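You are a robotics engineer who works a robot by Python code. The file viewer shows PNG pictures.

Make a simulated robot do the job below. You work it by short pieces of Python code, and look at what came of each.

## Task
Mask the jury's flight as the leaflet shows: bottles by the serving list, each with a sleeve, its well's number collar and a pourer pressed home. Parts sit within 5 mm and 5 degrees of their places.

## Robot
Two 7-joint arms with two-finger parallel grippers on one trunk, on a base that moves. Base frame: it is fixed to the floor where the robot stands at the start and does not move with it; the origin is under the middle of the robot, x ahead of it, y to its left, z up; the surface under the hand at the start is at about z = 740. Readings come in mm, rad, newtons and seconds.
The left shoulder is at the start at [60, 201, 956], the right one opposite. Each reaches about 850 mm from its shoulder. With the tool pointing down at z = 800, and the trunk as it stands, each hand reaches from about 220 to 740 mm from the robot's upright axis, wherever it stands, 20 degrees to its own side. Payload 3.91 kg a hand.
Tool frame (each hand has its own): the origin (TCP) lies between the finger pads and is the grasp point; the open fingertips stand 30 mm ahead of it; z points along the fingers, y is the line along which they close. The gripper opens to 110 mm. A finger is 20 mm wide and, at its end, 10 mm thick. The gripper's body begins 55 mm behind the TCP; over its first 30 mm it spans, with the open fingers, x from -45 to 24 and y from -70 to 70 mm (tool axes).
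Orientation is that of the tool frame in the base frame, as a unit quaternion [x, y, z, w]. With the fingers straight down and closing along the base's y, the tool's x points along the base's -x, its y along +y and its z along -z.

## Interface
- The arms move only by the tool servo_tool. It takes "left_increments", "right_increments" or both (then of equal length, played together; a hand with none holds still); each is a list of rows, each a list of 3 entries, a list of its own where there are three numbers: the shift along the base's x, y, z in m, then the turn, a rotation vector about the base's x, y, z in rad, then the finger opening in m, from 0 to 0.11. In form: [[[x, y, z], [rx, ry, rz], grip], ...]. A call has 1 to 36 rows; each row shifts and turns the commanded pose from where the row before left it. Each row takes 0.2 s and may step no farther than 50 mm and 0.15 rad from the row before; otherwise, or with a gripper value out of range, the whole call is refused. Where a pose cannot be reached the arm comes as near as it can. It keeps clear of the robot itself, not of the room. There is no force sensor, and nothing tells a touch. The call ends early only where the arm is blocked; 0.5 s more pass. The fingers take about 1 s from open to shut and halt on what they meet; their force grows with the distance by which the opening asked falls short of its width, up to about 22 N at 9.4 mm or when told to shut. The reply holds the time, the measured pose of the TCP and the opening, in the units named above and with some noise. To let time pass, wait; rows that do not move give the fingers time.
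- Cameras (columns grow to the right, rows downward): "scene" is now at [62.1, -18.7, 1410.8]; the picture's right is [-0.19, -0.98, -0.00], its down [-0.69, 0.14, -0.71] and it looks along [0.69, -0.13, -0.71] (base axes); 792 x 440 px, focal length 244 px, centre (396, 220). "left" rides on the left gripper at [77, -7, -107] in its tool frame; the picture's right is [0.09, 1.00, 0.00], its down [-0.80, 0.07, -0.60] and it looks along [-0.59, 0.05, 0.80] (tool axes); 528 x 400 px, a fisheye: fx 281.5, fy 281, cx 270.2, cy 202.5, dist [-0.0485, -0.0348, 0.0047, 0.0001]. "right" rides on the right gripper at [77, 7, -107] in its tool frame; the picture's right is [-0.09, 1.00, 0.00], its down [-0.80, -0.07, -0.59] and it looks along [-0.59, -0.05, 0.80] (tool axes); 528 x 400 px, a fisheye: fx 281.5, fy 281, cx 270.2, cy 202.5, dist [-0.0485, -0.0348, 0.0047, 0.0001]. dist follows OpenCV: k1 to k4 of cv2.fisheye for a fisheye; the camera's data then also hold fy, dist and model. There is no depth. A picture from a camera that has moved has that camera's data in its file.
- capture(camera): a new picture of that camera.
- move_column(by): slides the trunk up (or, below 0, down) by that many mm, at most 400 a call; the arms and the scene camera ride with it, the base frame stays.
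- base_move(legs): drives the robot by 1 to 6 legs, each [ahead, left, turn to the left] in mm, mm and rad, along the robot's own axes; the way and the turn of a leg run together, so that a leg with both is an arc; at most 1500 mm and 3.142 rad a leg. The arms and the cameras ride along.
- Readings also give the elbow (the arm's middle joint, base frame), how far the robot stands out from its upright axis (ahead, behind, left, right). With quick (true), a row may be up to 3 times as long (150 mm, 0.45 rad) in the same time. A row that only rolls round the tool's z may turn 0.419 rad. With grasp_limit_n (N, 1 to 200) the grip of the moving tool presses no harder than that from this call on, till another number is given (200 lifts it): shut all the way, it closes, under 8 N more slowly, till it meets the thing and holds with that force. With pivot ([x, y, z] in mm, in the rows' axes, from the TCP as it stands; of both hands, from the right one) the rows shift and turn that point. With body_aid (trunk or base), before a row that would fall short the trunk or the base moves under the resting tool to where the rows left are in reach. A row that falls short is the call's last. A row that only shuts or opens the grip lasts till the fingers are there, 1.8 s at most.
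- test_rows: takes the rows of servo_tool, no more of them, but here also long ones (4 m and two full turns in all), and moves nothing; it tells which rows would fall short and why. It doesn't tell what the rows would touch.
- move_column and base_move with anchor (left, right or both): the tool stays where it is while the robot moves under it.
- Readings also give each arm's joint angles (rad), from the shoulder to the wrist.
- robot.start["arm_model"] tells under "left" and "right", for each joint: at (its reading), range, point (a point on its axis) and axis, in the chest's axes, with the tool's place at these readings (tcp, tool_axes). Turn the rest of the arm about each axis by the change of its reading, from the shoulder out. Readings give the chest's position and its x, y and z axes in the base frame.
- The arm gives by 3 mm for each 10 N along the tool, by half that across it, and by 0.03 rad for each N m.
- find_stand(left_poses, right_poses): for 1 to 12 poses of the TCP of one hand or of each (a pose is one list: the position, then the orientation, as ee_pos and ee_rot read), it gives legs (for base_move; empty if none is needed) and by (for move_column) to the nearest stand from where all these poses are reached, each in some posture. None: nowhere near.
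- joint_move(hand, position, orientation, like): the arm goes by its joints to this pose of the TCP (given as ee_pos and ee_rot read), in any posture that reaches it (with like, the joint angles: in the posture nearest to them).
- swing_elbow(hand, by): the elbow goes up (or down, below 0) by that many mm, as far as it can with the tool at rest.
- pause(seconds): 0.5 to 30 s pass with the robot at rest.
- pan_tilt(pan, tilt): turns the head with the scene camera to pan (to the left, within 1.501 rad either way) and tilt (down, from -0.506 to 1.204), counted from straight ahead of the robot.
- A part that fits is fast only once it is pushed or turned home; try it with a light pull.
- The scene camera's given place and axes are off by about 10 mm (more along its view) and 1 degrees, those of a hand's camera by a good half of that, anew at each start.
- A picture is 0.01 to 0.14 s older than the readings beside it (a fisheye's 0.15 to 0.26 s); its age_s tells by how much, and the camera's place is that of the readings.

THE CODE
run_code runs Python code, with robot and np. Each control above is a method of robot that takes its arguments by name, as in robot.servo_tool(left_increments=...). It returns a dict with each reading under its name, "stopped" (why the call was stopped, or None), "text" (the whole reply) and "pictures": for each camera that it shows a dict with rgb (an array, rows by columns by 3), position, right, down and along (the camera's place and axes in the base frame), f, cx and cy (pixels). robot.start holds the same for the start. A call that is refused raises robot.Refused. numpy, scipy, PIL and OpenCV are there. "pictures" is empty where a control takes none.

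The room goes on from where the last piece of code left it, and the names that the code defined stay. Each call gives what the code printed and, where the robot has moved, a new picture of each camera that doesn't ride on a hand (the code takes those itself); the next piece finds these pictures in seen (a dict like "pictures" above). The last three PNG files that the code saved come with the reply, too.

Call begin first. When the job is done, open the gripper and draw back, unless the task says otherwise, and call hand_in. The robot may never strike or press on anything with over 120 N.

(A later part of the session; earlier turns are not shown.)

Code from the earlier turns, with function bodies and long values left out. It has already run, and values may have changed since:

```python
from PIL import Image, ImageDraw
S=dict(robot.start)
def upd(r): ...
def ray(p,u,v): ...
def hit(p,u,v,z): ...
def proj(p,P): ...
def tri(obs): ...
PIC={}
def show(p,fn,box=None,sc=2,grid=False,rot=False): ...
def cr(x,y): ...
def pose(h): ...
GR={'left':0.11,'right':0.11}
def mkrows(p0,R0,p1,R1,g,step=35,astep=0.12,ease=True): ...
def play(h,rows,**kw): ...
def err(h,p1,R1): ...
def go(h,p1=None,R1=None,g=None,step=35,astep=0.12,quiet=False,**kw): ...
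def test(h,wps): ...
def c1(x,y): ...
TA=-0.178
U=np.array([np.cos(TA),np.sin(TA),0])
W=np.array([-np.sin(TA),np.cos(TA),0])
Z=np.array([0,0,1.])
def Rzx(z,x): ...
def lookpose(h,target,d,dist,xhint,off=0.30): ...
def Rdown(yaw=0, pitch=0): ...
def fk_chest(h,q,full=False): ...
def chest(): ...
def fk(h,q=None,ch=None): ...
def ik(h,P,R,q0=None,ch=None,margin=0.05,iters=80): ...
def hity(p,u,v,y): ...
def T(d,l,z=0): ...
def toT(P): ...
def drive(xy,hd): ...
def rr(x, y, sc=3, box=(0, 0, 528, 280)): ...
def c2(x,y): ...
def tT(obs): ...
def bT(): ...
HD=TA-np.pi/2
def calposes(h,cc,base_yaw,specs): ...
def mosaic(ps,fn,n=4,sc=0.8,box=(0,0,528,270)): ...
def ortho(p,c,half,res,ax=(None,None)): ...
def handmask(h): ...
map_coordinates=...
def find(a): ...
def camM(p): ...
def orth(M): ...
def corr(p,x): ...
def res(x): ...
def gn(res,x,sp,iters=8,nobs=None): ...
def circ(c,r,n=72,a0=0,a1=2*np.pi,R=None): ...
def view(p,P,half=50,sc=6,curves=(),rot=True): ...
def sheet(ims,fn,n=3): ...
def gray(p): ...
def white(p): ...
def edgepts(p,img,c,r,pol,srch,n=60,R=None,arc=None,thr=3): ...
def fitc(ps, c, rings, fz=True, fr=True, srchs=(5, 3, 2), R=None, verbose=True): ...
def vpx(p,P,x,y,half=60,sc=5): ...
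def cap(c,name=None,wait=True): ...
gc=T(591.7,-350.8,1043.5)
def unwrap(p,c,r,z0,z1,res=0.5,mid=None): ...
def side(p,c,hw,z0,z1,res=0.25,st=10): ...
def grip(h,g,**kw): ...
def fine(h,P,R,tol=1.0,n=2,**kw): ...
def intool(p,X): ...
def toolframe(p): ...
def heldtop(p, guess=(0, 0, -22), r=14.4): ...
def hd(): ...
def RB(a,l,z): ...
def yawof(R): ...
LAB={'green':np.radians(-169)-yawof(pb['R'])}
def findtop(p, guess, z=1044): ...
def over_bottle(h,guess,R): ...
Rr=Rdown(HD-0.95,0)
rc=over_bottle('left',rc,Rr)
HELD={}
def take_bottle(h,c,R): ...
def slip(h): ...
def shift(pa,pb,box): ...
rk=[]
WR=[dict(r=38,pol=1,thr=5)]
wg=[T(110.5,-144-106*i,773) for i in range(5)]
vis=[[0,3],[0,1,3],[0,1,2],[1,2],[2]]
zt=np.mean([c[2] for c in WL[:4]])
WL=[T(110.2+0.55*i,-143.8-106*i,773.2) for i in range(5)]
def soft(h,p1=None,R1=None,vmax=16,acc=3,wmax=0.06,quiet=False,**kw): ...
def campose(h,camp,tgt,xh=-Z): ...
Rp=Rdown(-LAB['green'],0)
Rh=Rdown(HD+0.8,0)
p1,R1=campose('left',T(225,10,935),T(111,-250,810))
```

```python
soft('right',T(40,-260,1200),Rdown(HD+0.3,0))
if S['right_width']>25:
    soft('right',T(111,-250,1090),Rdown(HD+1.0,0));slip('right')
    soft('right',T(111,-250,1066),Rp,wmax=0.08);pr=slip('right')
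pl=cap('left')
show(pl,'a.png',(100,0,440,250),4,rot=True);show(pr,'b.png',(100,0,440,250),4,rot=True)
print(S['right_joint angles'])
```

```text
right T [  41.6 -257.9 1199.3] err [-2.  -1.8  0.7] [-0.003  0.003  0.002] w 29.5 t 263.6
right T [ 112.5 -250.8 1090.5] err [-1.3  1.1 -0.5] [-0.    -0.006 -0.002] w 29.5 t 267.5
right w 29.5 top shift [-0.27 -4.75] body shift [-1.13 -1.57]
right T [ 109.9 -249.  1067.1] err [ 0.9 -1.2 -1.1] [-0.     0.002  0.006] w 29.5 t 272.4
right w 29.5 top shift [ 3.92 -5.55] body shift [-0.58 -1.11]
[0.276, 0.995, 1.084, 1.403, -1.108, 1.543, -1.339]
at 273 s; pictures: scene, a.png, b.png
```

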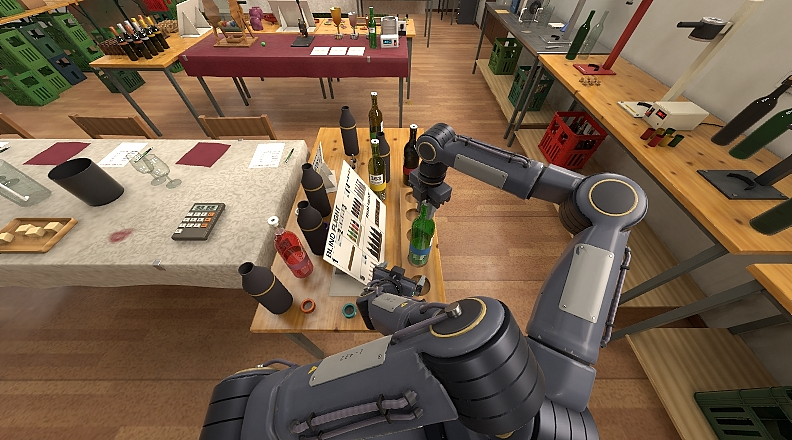

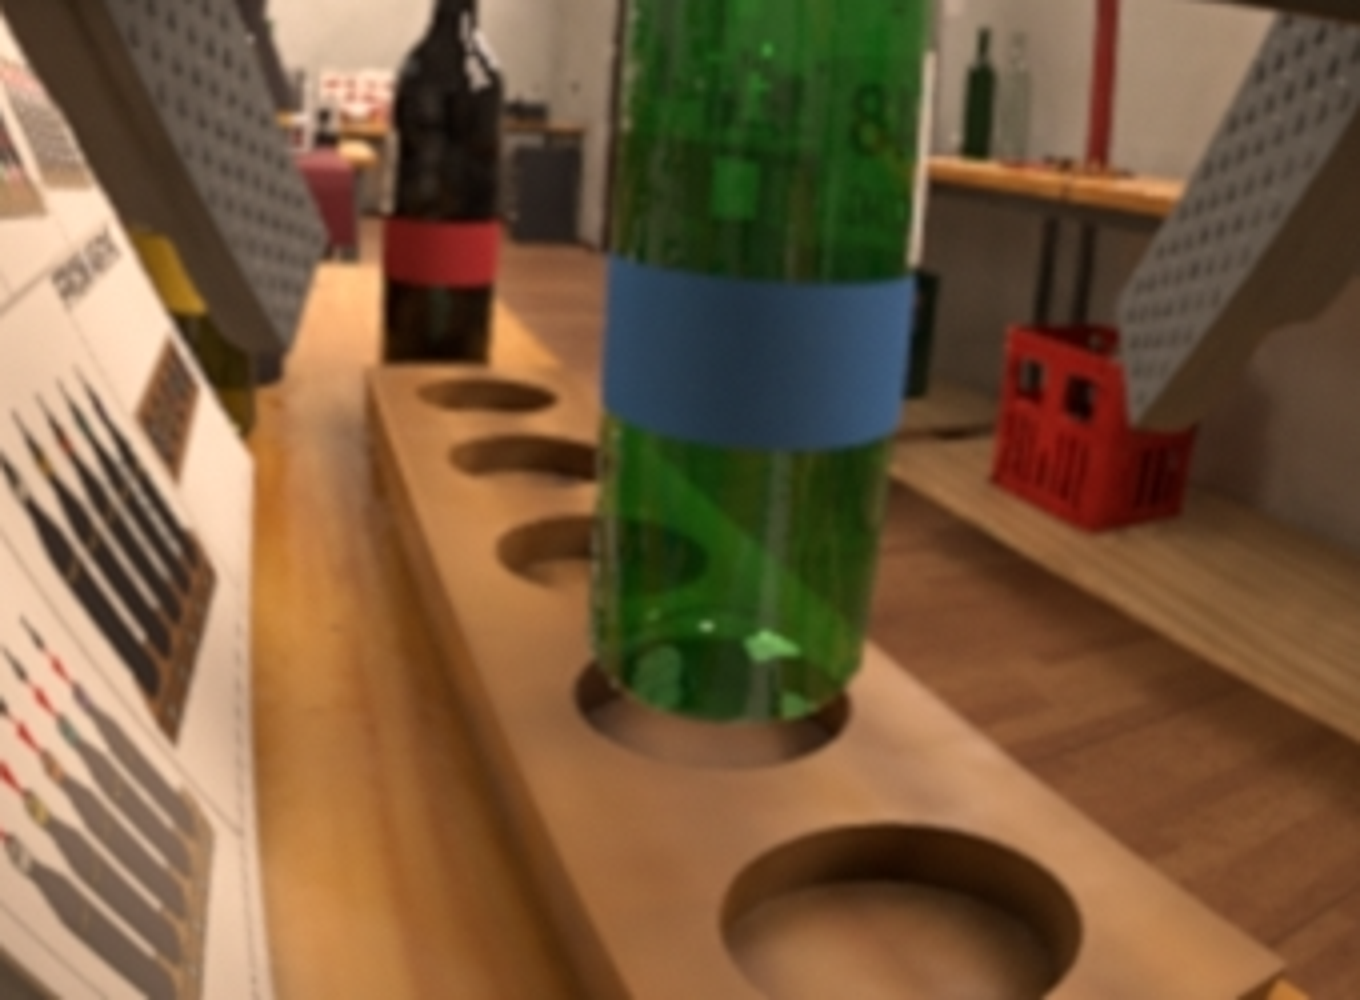

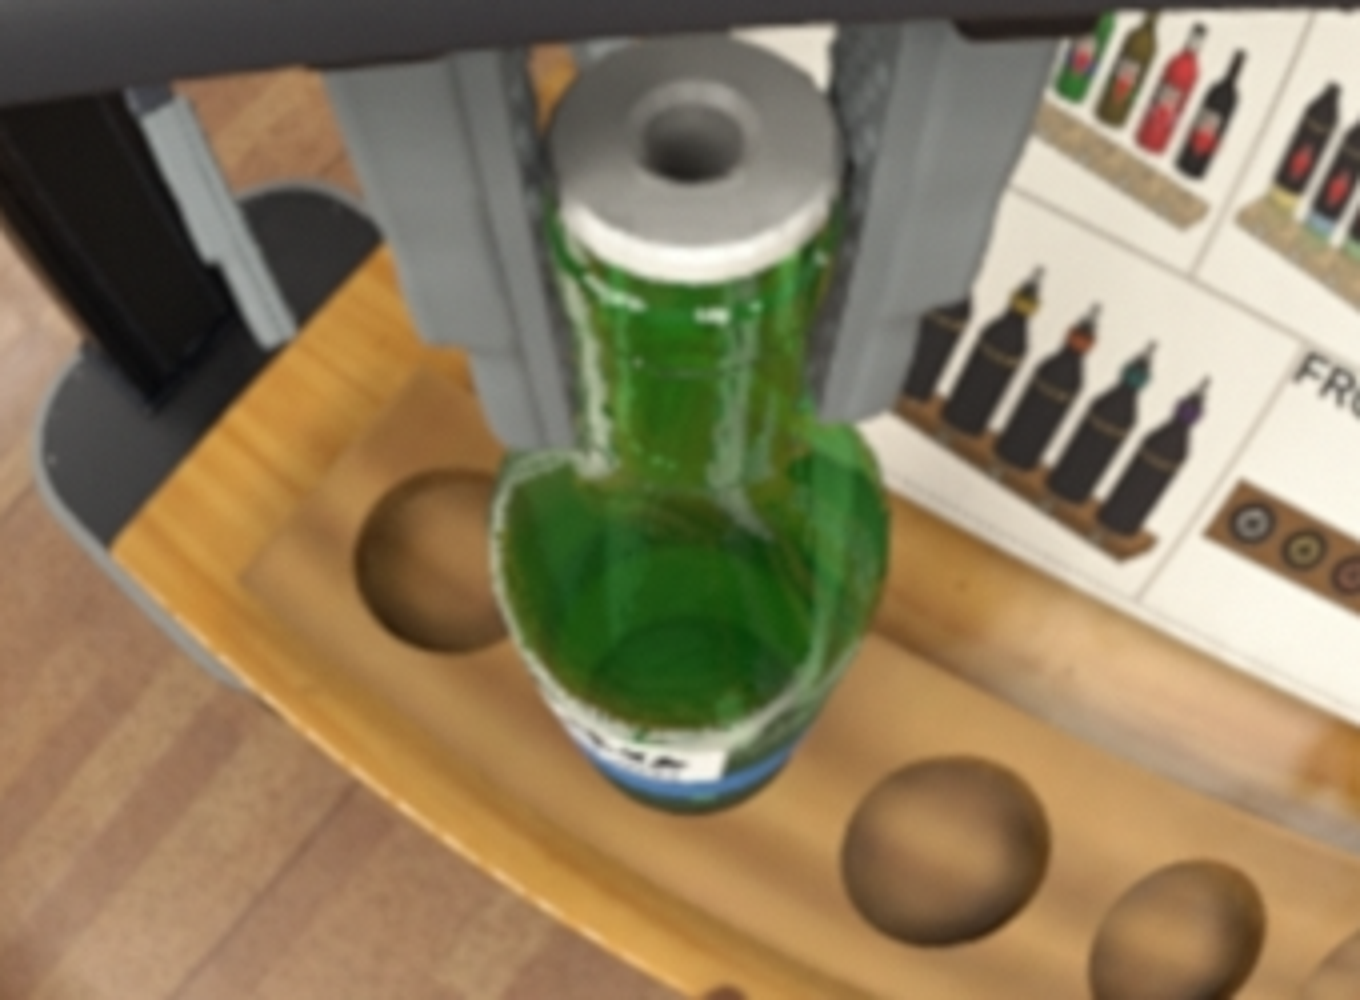

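```python
def rgbf(p): return p['rgb'].astype(float)
def silh(p,c,r,zs,srch=5,fn=rgbf,R=None):
    # lateral place of a standing cylinder's two outline edges, per height: returns (mid offset, half width) across the view
    dc=np.asarray(c)-p['position'];dc[2]=0;D=np.linalg.norm(dc);dc/=D;e=np.cross(dc,Z);img=fn(p);out=[]
    if img.ndim==2: img=img[...,None]
    for z0,z1 in zs:
        zz=np.linspace(z0,z1,15);o=[]
        for sgn in(-1,1):
            a=sgn*r+np.arange(-srch-1,srch+1.01,.1)
            G=np.array([c[0],c[1],0])+a[None,:,None]*e+zz[:,None,None]*Z;uv=proj(p,G)
            I=np.stack([map_coordinates(img[...,k],[uv[...,1],uv[...,0]],order=1) for k in range(img.shape[2])],-1)
            g=np.linalg.norm(I[:,20:]-I[:,:-20],axis=-1).mean(0);aa=a[10:-10];k=g.argmax();sl=slice(max(0,k-15),k+16);w=np.clip(g[sl]-.6*g[k],0,None)
            o.append((w*aa[sl]).sum()/w.sum())
        out.append(((o[0]+o[1])/2,(o[1]-o[0])/2*np.sqrt(1-(r/D)**2)))
    return np.round(out,2),e
c,_=fitc([pl],WL[0],WR,fz=False);c2_,_=fitc([pr],WL[0],WR,fz=False);fitc([pr],WL[2],WR,fz=False)
o,e=silh(pl,WL[1],37,[(795,815),(820,840),(855,880),(900,930)]);print(o,e@U,e@W)
b=np.r_[WL[1][:2],786]
sheet([view(pl,b,50,8,[circ(WL[1],38.1,60),circ(b,36.7,60)]),view(pr,b,50,8,[circ(WL[1],38.1,60),circ(b,36.7,60),circ(b+[0,0,66],36.9,60),circ(b+[0,0,100],36.9,60)])],'a.png')
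sheet([side(pl,WL[1],50,750,960)],'b.png')
```

```text
T [ 110.8 -144.6  773.2] r [38.23] n 46 med 0.06 inl 1.0
T [ 110.1 -143.4  773.2] r [37.91] n 52 med 0.11 inl 0.87
T [ 111.2 -355.8  773.2] r [38.04] n 62 med 0.08 inl 1.0
[[ 0.6  36.65]
 [ 0.67 36.82]
 [ 1.5  37.47]
 [-1.09 37.45]] -0.9082898631403962 0.41834139708663837
at 273 s; pictures: a.png, b.png
```

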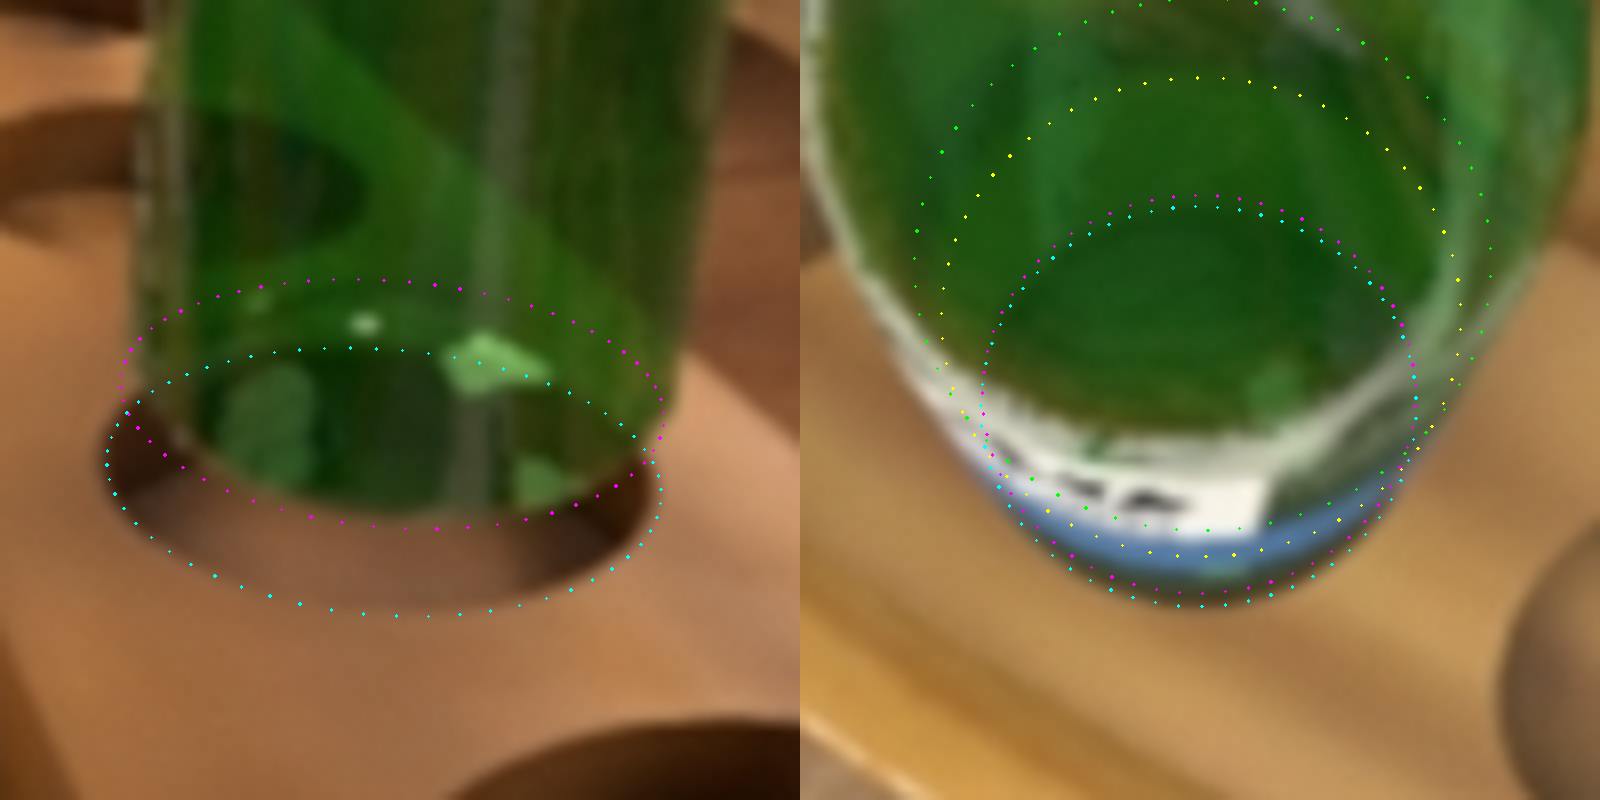

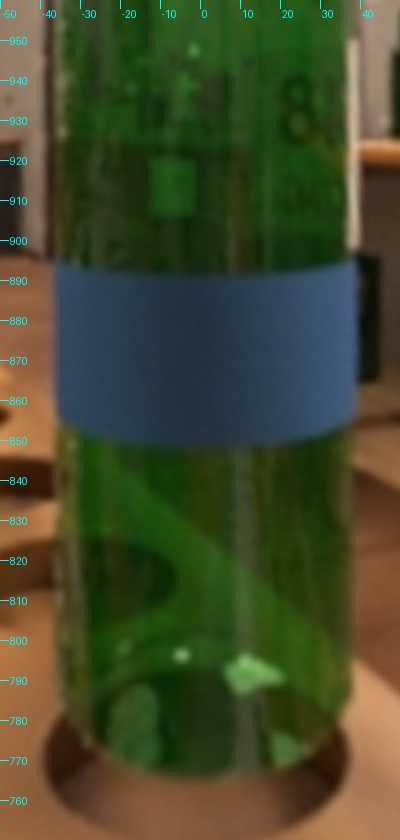

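```python
def rel(h,d,dr=(0,0,0),n=None,step=3,**kw):
    d=np.asarray(d,float);n=n or max(1,int(np.ceil(np.linalg.norm(d)/step)))
    r=play(h,[[(d/n/1000).tolist(),(np.asarray(dr,float)/n).tolist(),GR[h]]]*n,**kw)
    print(h,'T',np.round(toT(pose(h)[0]),1),'w',S[h+'_width']);return r
rel('right',1.2*U+0.9*W-8*Z);rel('right',-14*Z)
pl=cap('left');pr2=cap('right')
sheet([view(pl,WL[1],70,5,[circ(WL[1],38.1,60)]),view(pr2,(270,130),(90,120),3),view(pr,(270,130),(90,120),3)],'a.png')
```

```text
right T [ 110.7 -249.4 1058.2] w 29.5
right T [ 111.3 -248.6 1042.9] w 29.5
at 277 s; pictures: scene
```

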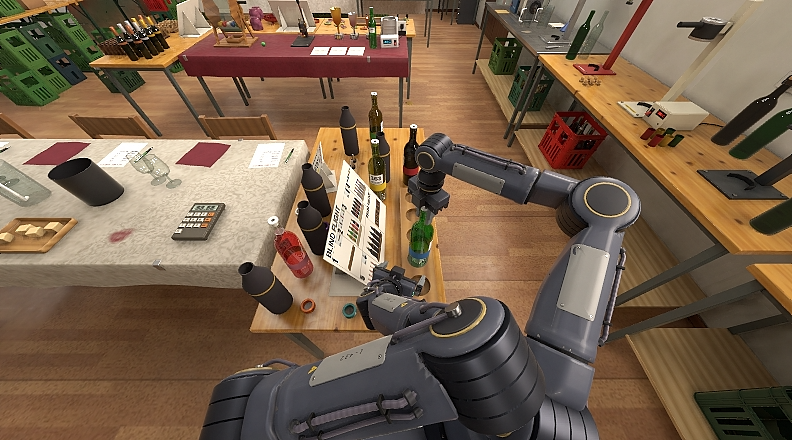

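View /workdir/runs/start0/a.png

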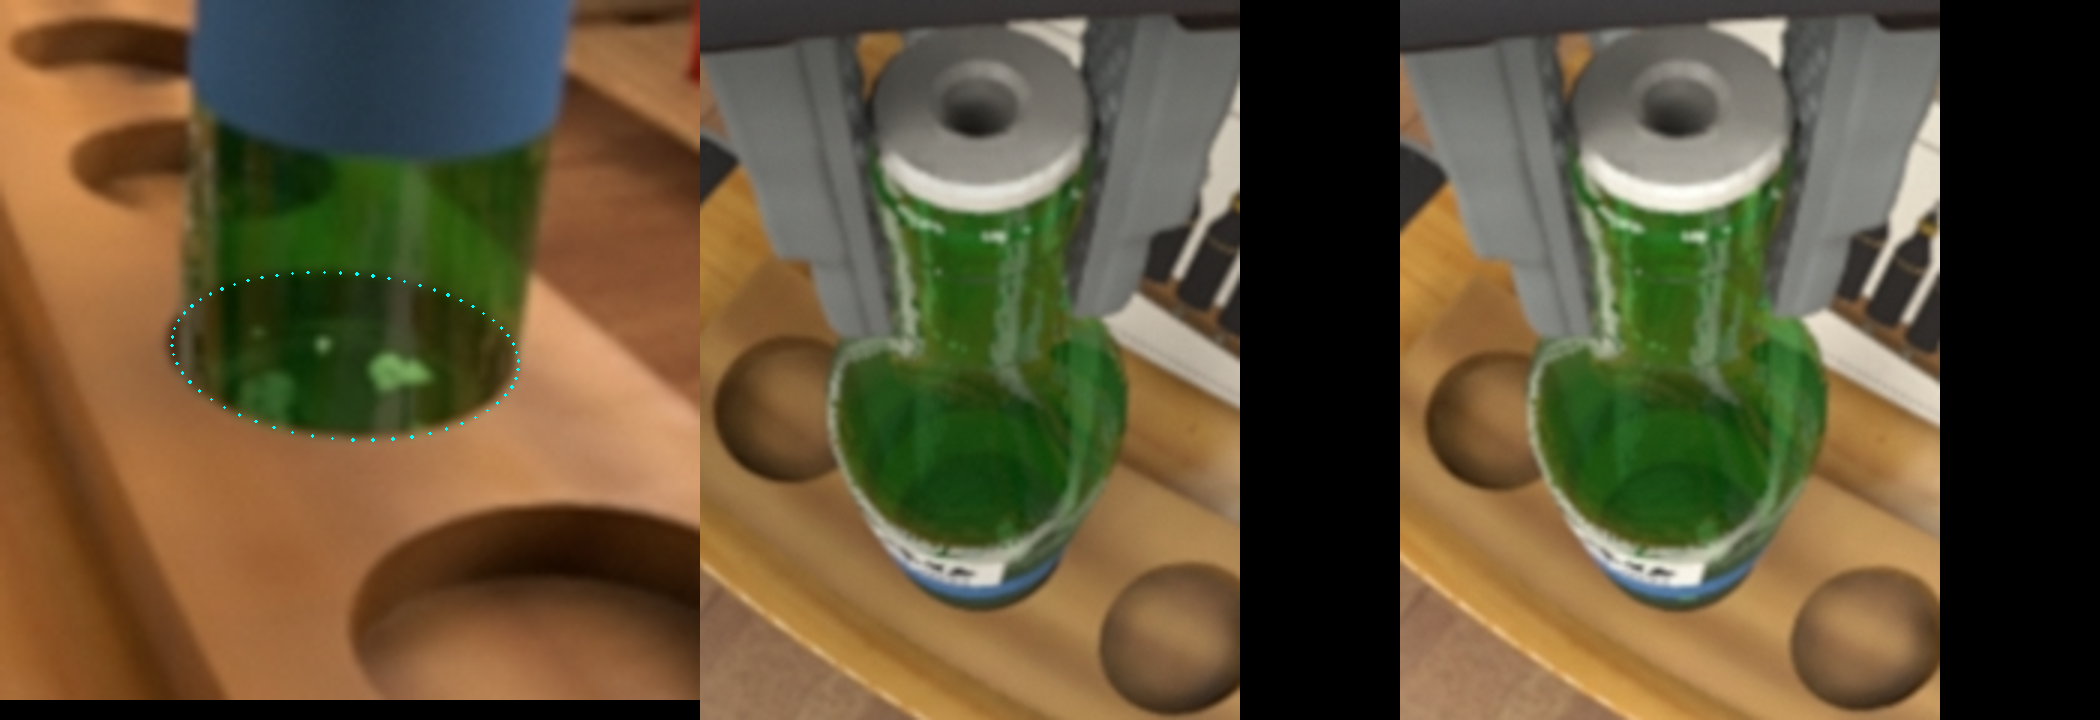

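```python
def sheet(ims,fn,n=3):
    w=max(i.width for i in ims);h=max(i.height for i in ims);n=min(n,len(ims))
    M=Image.new('RGB',(w*n,h*((len(ims)+n-1)//n)))
    for i,im in enumerate(ims): M.paste(im,(w*(i%n),h*(i//n)))
    k=min(1,1900/max(M.size))
    if k<1: M=M.resize((int(M.width*k),int(M.height*k)),Image.LANCZOS);print('sheet scaled',round(k,3))
    M.save(fn)
sheet([unwrap(pr2,WL[1],37.2,820,940,mid=0),unwrap(pl,WL[1],37.2,820,940,mid=-90),unwrap(PIC['l9'],gc-4*W*-1,37.2,800,920)],'a.png',2)
```

```text
at 277 s; pictures: a.png
```

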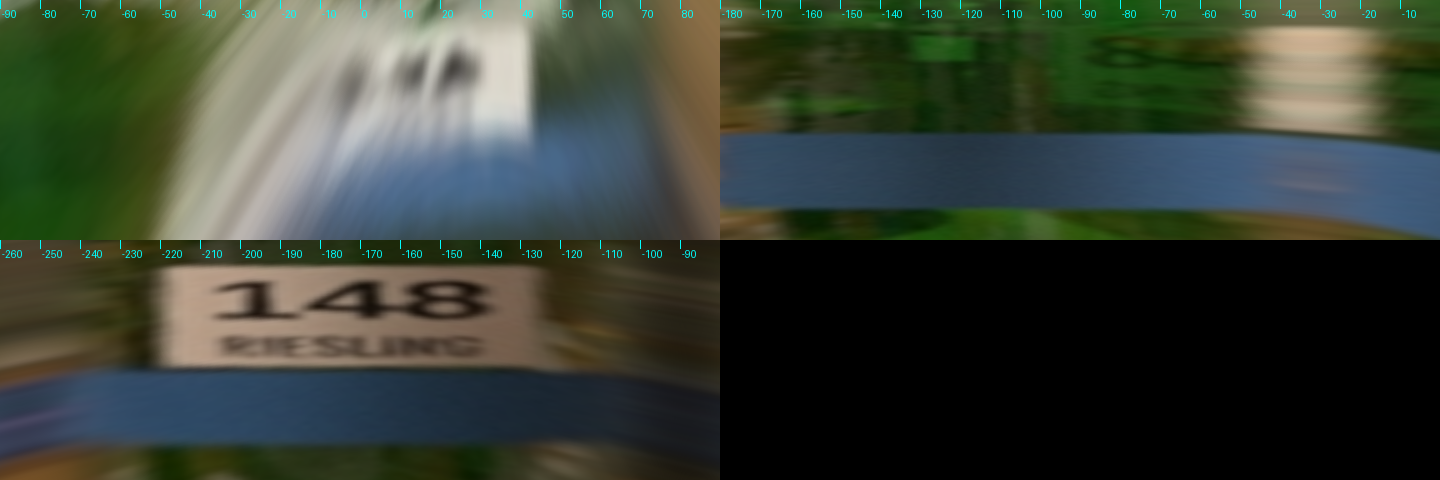

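```python
rel('right',-5*Z,(0,0,np.radians(3.5)),n=3)
p0=cap('right');l0=cap('left')
for F_ in (20,18,16,14,12,10,8,6):
    r=upd(robot.servo_tool(right_increments=[[[0,0,0],[0,0,0],0.0]]*5,grasp_limit_n=F_))
    p=cap('right');s_=shift(p0,p,(235,185,300,235));print(F_,S['right_width'],pose('right')[0][2],s_)
    if s_ is None or abs(s_[1])>2: break
print(r['text'])
```

```text
right T [ 112.6 -248.2 1038.6] w 29.5
20 29.5 1038.6 [-0.08  0.01]
18 29.5 1038.6 [-0.05 -0.  ]
16 29.5 1036.9 [-0.05 -0.07]
14 29.5 1036.9 [-0.   -0.15]
12 29.5 1036.9 [-0.06 -0.21]
10 29.5 1037.3 [-0.02 -0.27]
8 29.6 1037.2 [-0.13 -3.16]
clock: 289.3
left_ee_pos: [610.4, 175.5, 922.1]
left_ee_rot: [0.803, 0.426, -0.367, 0.198]
left_width: 110.1
left_joint angles: [-1.415, 1.368, -0.806, 2.325, -0.084, -0.777, 0.845]
left_elbow: [601.8, 460.5, 1314.5]
right_ee_pos: [521.4, 55.4, 1037.2]
right_ee_rot: [-0.278, 0.961, 0.001, 0.002]
right_width: 29.3
right_joint angles: [0.298, 1.044, 1.08, 1.438, -1.157, 1.503, -1.375]
right_elbow: [309.5, 276.7, 1267.1]
right joints allow a turn about the tool's z of: [5.061, -1.571]
trunk travel left (down, up): [-580.0, 10.0]
robot x, y, heading: [702.6, 559.1, -1.749]
stands out: [597.0, 287.0, 287.0, 419.0]
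chest position: [700.0, 553.6, 1134.6]
chest axes: [[-0.1771, -0.9842, -0.0025], [0.9842, -0.1771, 0.0011], [-0.0015, -0.0023, 1.0]]
head pan, tilt: [0.0, 0.901]
at 290 s; pictures: scene
```

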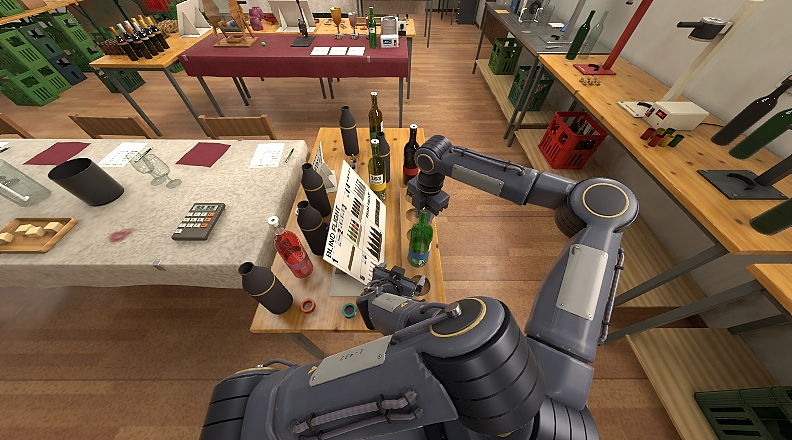

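```python
rel('right',-1.5*Z)
print(grip('right',0.06,grasp_limit_n=200))
Rp=pose('right')[1]
go('right',np.r_[WL[1][:2],1110],Rp,step=20)
p=cap('right');c=findtop(p,WL[1],1057);pl=cap('left')
print(silh(pl,WL[1],37,[(780,795),(830,850)])[0])
sheet([view(p,c,60,4,[circ(c,14.3,24)]),side(pl,WL[1],50,750,930,res=.4)],'a.png')
```

```text
right T [ 112.  -247.8 1037.2] w 29.6
59.3
right at [ 519.6   51.4 1109.1] err [0.2 2.1 0.9] [0. 0. 0.] w 59.3 t 292.9
T [ 109.7 -250.  1057. ] r [14.3   5.15] n 92 med 0.38 inl 0.83
[[ 0.61 36.14]
 [ 0.01 37.82]]
at 294 s; pictures: scene, a.png
```

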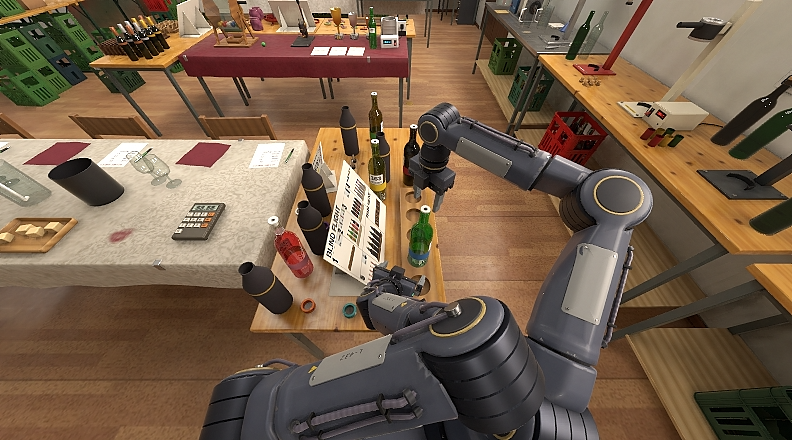

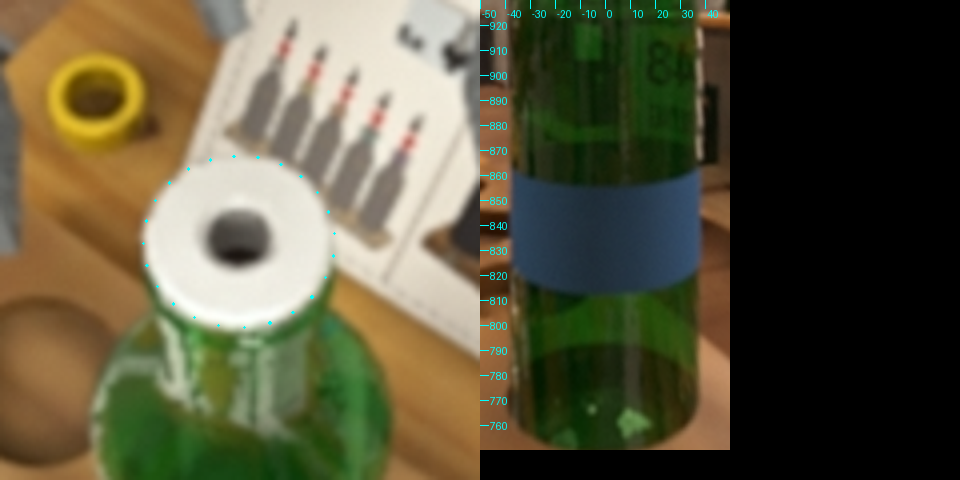

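```python
go('right',T(60,-230,1200),Rdown(HD+1.2,0),quiet=True,astep=0.14)
go('right',RB(330,-330,1280),Rdown(hd(),0),g=0.11,quiet=True,astep=0.14)
go('left',T(230,-110,1100),Rdown(HD-0.3,0.4),quiet=True)
go('left',T(400,-110,1230),Rdown(HD-0.2,0),quiet=True)
print(toT(S['left_elbow']),S['left_joint angles'])
drive(T(440,285),HD)
go('left',T(545,-215,1200),Rdown(HD-0.95,0),quiet=True)
p=cap('left');show(p,'b.png',(0,0,528,280),3,rot=True)
rc=findtop(p,rc)
```

```text
left at [ 828.7  135.  1228.9] err [0.5 4.9 1.1] [-0.003  0.001  0.006] w 110.1 t 303.4
[ 486.373  183.619 1461.2  ] [-0.812, 0.14, -0.572, 1.63, -0.264, 1.484, 0.07]
base [938.3, 520.8, -1.746] T [439.933 284.185] t 305.5
T [ 539.8 -218.9 1044. ] r [14.3   5.15] n 97 med 0.19 inl 1.0
at 309 s; pictures: scene, b.png
```

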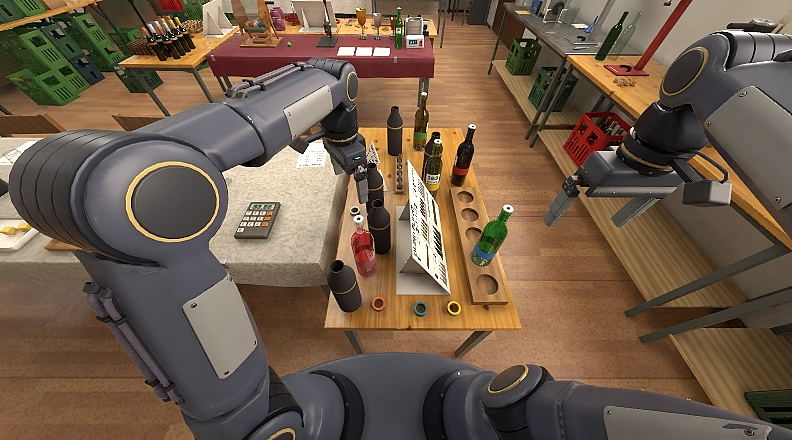

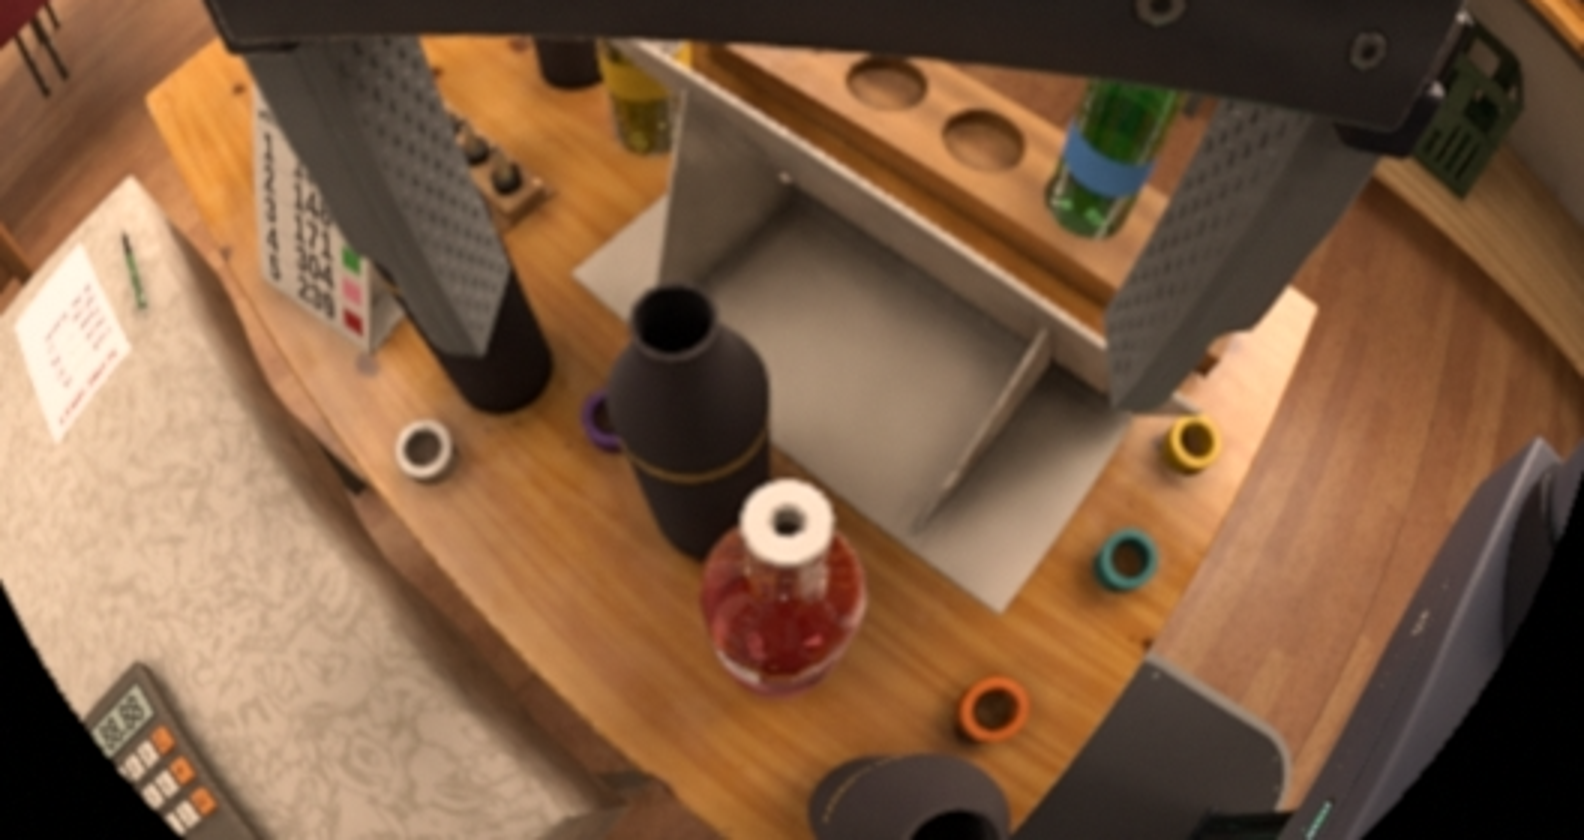

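```python
rc=over_bottle('left',rc,Rr)
h='left'
go(h,rc+[0,0,-22],Rr,g=0.06,step=15,quiet=True);fine(h,rc+[0,0,-22],Rr,tol=1.8,n=1)
pa=cap(h);print(grip(h,0.0));pb=cap(h)
rel(h,5*Z,step=1)
p0=cap(h);print(shift(pb,p0,(235,200,300,245)),'bg',shift(pb,p0,(100,20,190,110)))
for F_ in (20,18,16,14,12,10,8,6):
    r=upd(robot.servo_tool(left_increments=[[[0,0,0],[0,0,0],0.0]]*5,grasp_limit_n=F_))
    p=cap(h);s_=shift(p0,p,(235,200,300,245));print(F_,S['left_width'],pose(h)[0][2],s_)
    if s_ is None or abs(s_[1])>2: break
sheet([view(q,(270,150),(130,110),2.3) for q in (pb,p0,p)],'a.png')
```

```text
T [ 539.6 -217.7 1044. ] r [14.3   5.15] n 97 med 0.31 inl 0.76
T [ 540.2 -219.6 1044. ] r [14.3   5.15] n 82 med 0.2 inl 0.78
left T [ 540.  -218.4 1022.1] err [-0.  -1.2 -0.1] [ 0.002  0.002 -0.005] w 60.1
28.9
left T [ 539.8 -218.4 1022.5] w 28.9
[-0.01 -0.01] bg [ 0.67 -0.35]
20 28.9 1022.4 [ 0.06 -0.01]
18 28.9 1022.4 [-0.01 -0.11]
16 28.9 1022.8 [-0.01 -0.41]
14 28.9 1022.8 [ 0.02 -0.48]
12 28.9 1022.8 [ 0.04 -0.44]
10 28.9 1022.9 [-0.01 -0.8 ]
8 28.9 1023.0 [-0.03 -3.81]
at 328 s; pictures: scene, a.png
```

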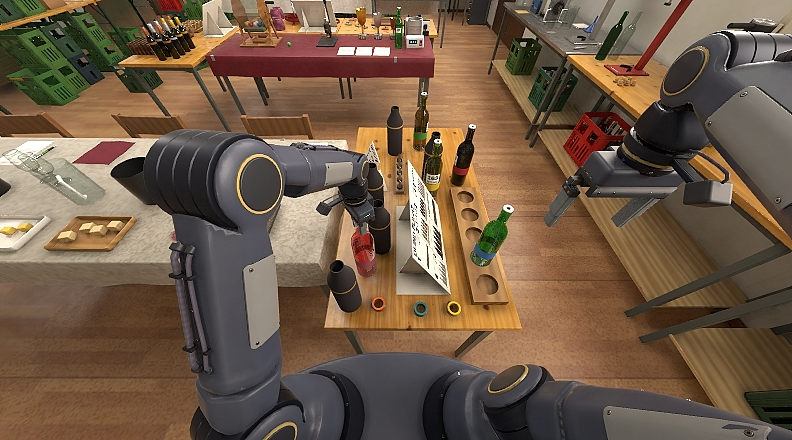

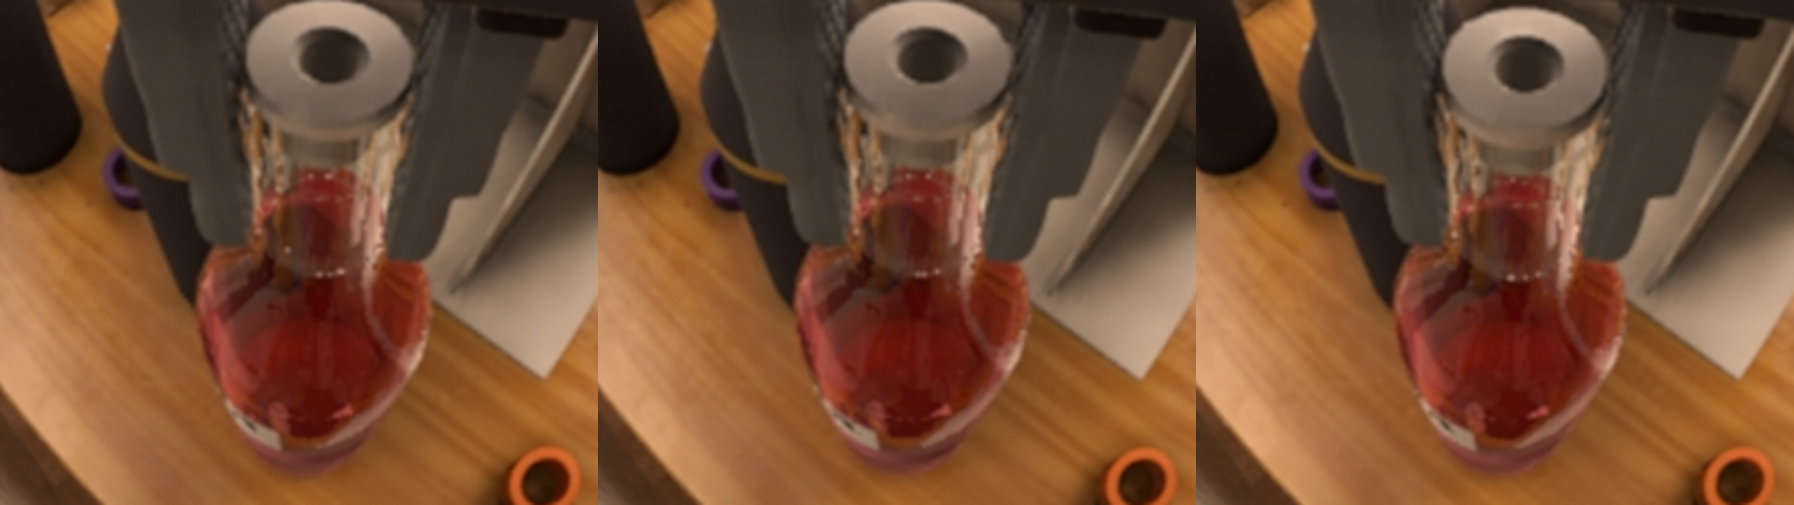

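```python
grip('left',0.05,grasp_limit_n=200)
go(h,rc+[0,0,-25],Rr,quiet=True);pa=cap(h);print(grip(h,0.0));pb=cap(h);HELD[h]=pb;print(toT(pb['P']))
def held_ok(h,wmin=25): return S[h+'_width']>wmin
for dz in (20,25,40,60):
    soft(h,pose(h)[0]*[0,0,1]+np.r_[rc[:2],dz],Rr,vmax=10,acc=2.5);p=cap(h);s_=shift(pb,p,(235,200,300,245));print(s_)
    if not held_ok(h) or s_ is None or abs(s_[1])>3: break
sheet([view(q,(270,150),(130,110),2.3) for q in (pb,p)]+[unwrap(pa,rc,37.2,800,920)],'a.png',2)
```

```text
28.7
[ 539.88  -219.973 1018.004]
left T [ 540.2 -218.9 1039.3] err [-0.1 -0.7 -1.6] [-0.004  0.001  0.001] w 28.7 t 333.3
[ 0.16 -0.2 ]
left T [ 538.8 -220.7 1065.1] err [ 1.6  0.8 -0.8] [ 0.004  0.001 -0.001] w 28.7 t 335.6
[-0.03 -0.09]
left T [ 541.7 -218.5 1103.9] err [-1.6 -0.8  0.9] [ 0.001 -0.004 -0.003] w 28.5 t 338.1
[ 0.13 -0.13]
left T [ 541.2 -218.9 1163.5] err [-1.1 -0.5  0.3] [ 0.003 -0.003 -0.001] w 28.5 t 341.0
[ 0.05 -0.17]
at 342 s; pictures: scene, a.png
```

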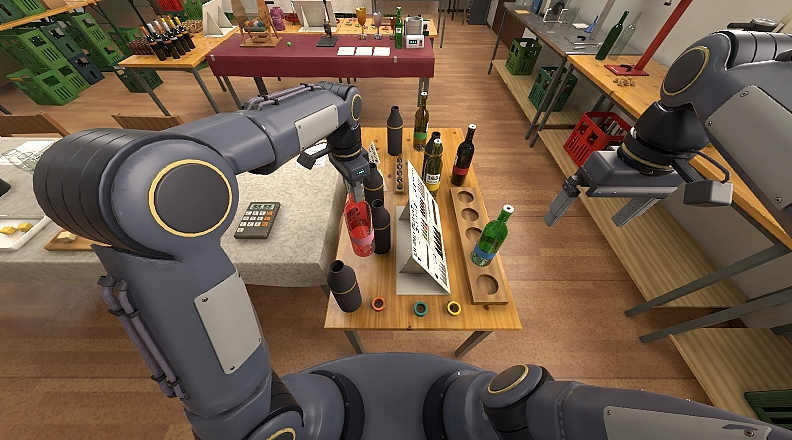

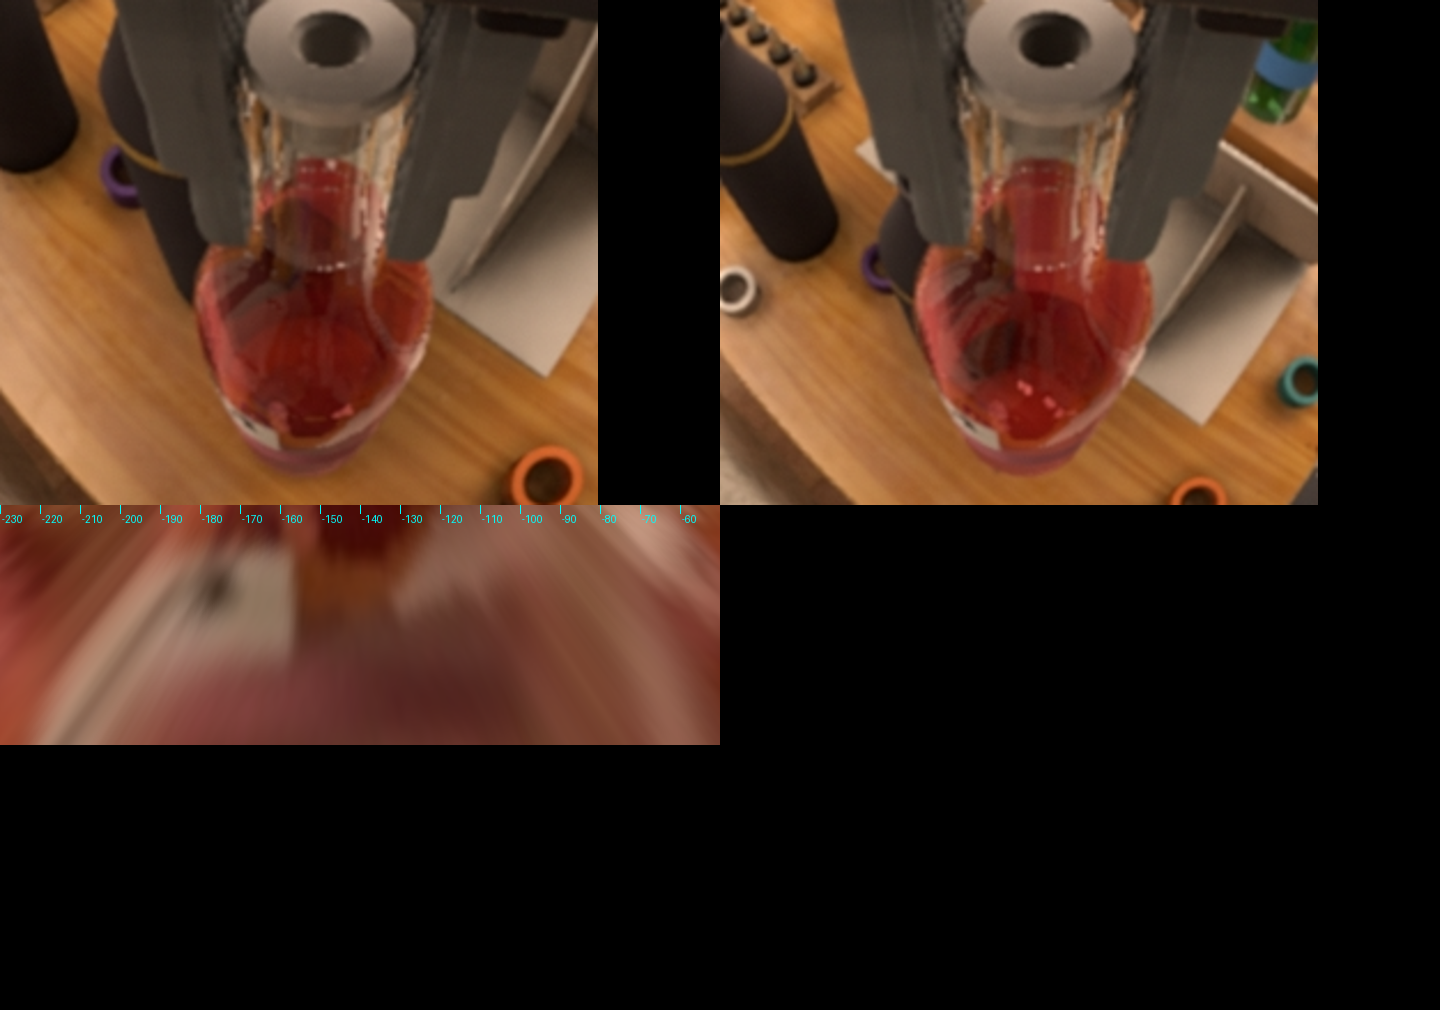

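```python
LAB['rose']=np.radians(155.5)-yawof(pa['R'])
def slip(h):
    p=cap(h);print(h,'w',S[h+'_width'],'top shift',shift(HELD[h],p,(235,200,300,245) if h=='left' else (235,185,300,235)));assert S[h+'_width']>20;return p
soft('left',np.r_[rc[:2],1320],Rr);slip('left')
soft('left',RB(330,250,1370),Rdown(hd()-0.3,0));slip('left')
drive(T(440,480),HD);slip('left')
drive(T(-430,480),HD);slip('left')
drive(T(-430,480),TA);slip('left')
drive(T(-430,-400),TA)
drive(T(-240,-400),TA)
pl=slip('left')
```

```text
left T [ 538.6 -219.4 1320.5] err [ 1.6 -0.5 -0.5] [-0.004  0.007  0.007] w 28.5 t 345.3
left w 28.5 top shift [-0.03 -4.43]
left T [ 690.4  -45.2 1370.6] err [ 0.4 -0.  -0.6] [-0.001 -0.005  0.004] w 28.5 t 350.9
left w 28.5 top shift [-0.6  -3.72]
base [974.7, 715.5, -1.745] T [441.284 482.254] t 353.4
left w 28.5 top shift [-0.54 -3.63]
base [123.6, 869.4, -1.75] T [-423.618  483.025] t 358.3
left w 28.5 top shift [ 0.12 -4.13]
base [117.1, 862.9, -0.192] T [-428.865  475.477] t 363.7
left w 28.5 top shift [-1.95 -5.39]
base [-47.1, 28.0, -0.205] T [-442.642 -375.305] t 369.2
base [135.9, -36.1, -0.17] T [-251.184 -405.99 ] t 371.5
left w 28.5 top shift [ 0.65 -5.16]
at 372 s; pictures: scene
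```

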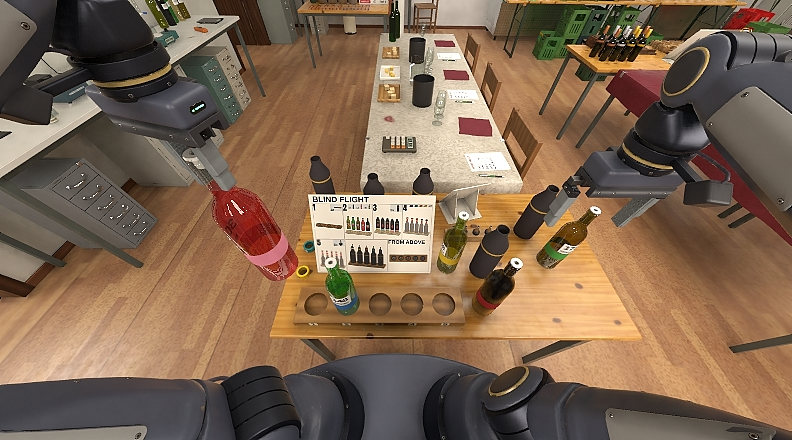

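```python
Rp=Rdown(-LAB['rose'],0);print((-LAB['rose']-hd()+np.pi)%(2*np.pi)-np.pi)
go('right',RB(300,-420,1280),quiet=True)
r=test('left',[(T(112,-462,1360),Rdown(hd()+0.3,0)),(T(112,-462,1060),Rp)])
if 'every row' in r['text']:
    soft('left',T(112,-462,1370),Rdown(hd()+0.3,0));slip('left')
    soft('left',np.r_[WL[3][:2],1065],Rp);pl=slip('left')
    def footview(p,i,zb):
        b=np.r_[WL[i][:2],zb]
        return view(p,b,50,8,[circ(WL[i],38.1,60),circ(b+[0,0,4],36.7,60)])
    for i in (2,4): fitc([pl],WL[i],WR,fz=False)
    sheet([view(q,(270,150),(130,110),3) for q in (HELD['left'],pl)]+[footview(pl,3,787),unwrap(pl,WL[3],37.2,840,960)],'a.png',2)
```

```text
1.0409848208565364
every row is in reach
left T [ 112.8 -459.7 1369.7] err [-1.2 -2.1  0.3] [-0.006 -0.    -0.002] w 28.5 t 379.9
left w 28.5 top shift [ 0.85 -6.69]
left T [ 110.8 -462.1 1065.6] err [ 1.1  0.1 -0.6] [0.002 0.005 0.   ] w 28.5 t 385.9
left w 28.5 top shift [ 1.14 -5.06]
T [ 110.5 -357.1  773.2] r [38.1] n 36 med 0.22 inl 0.83
T [ 111.8 -568.4  773.2] r [38.02] n 41 med 0.09 inl 1.0
at 386 s; pictures: scene, a.png
```

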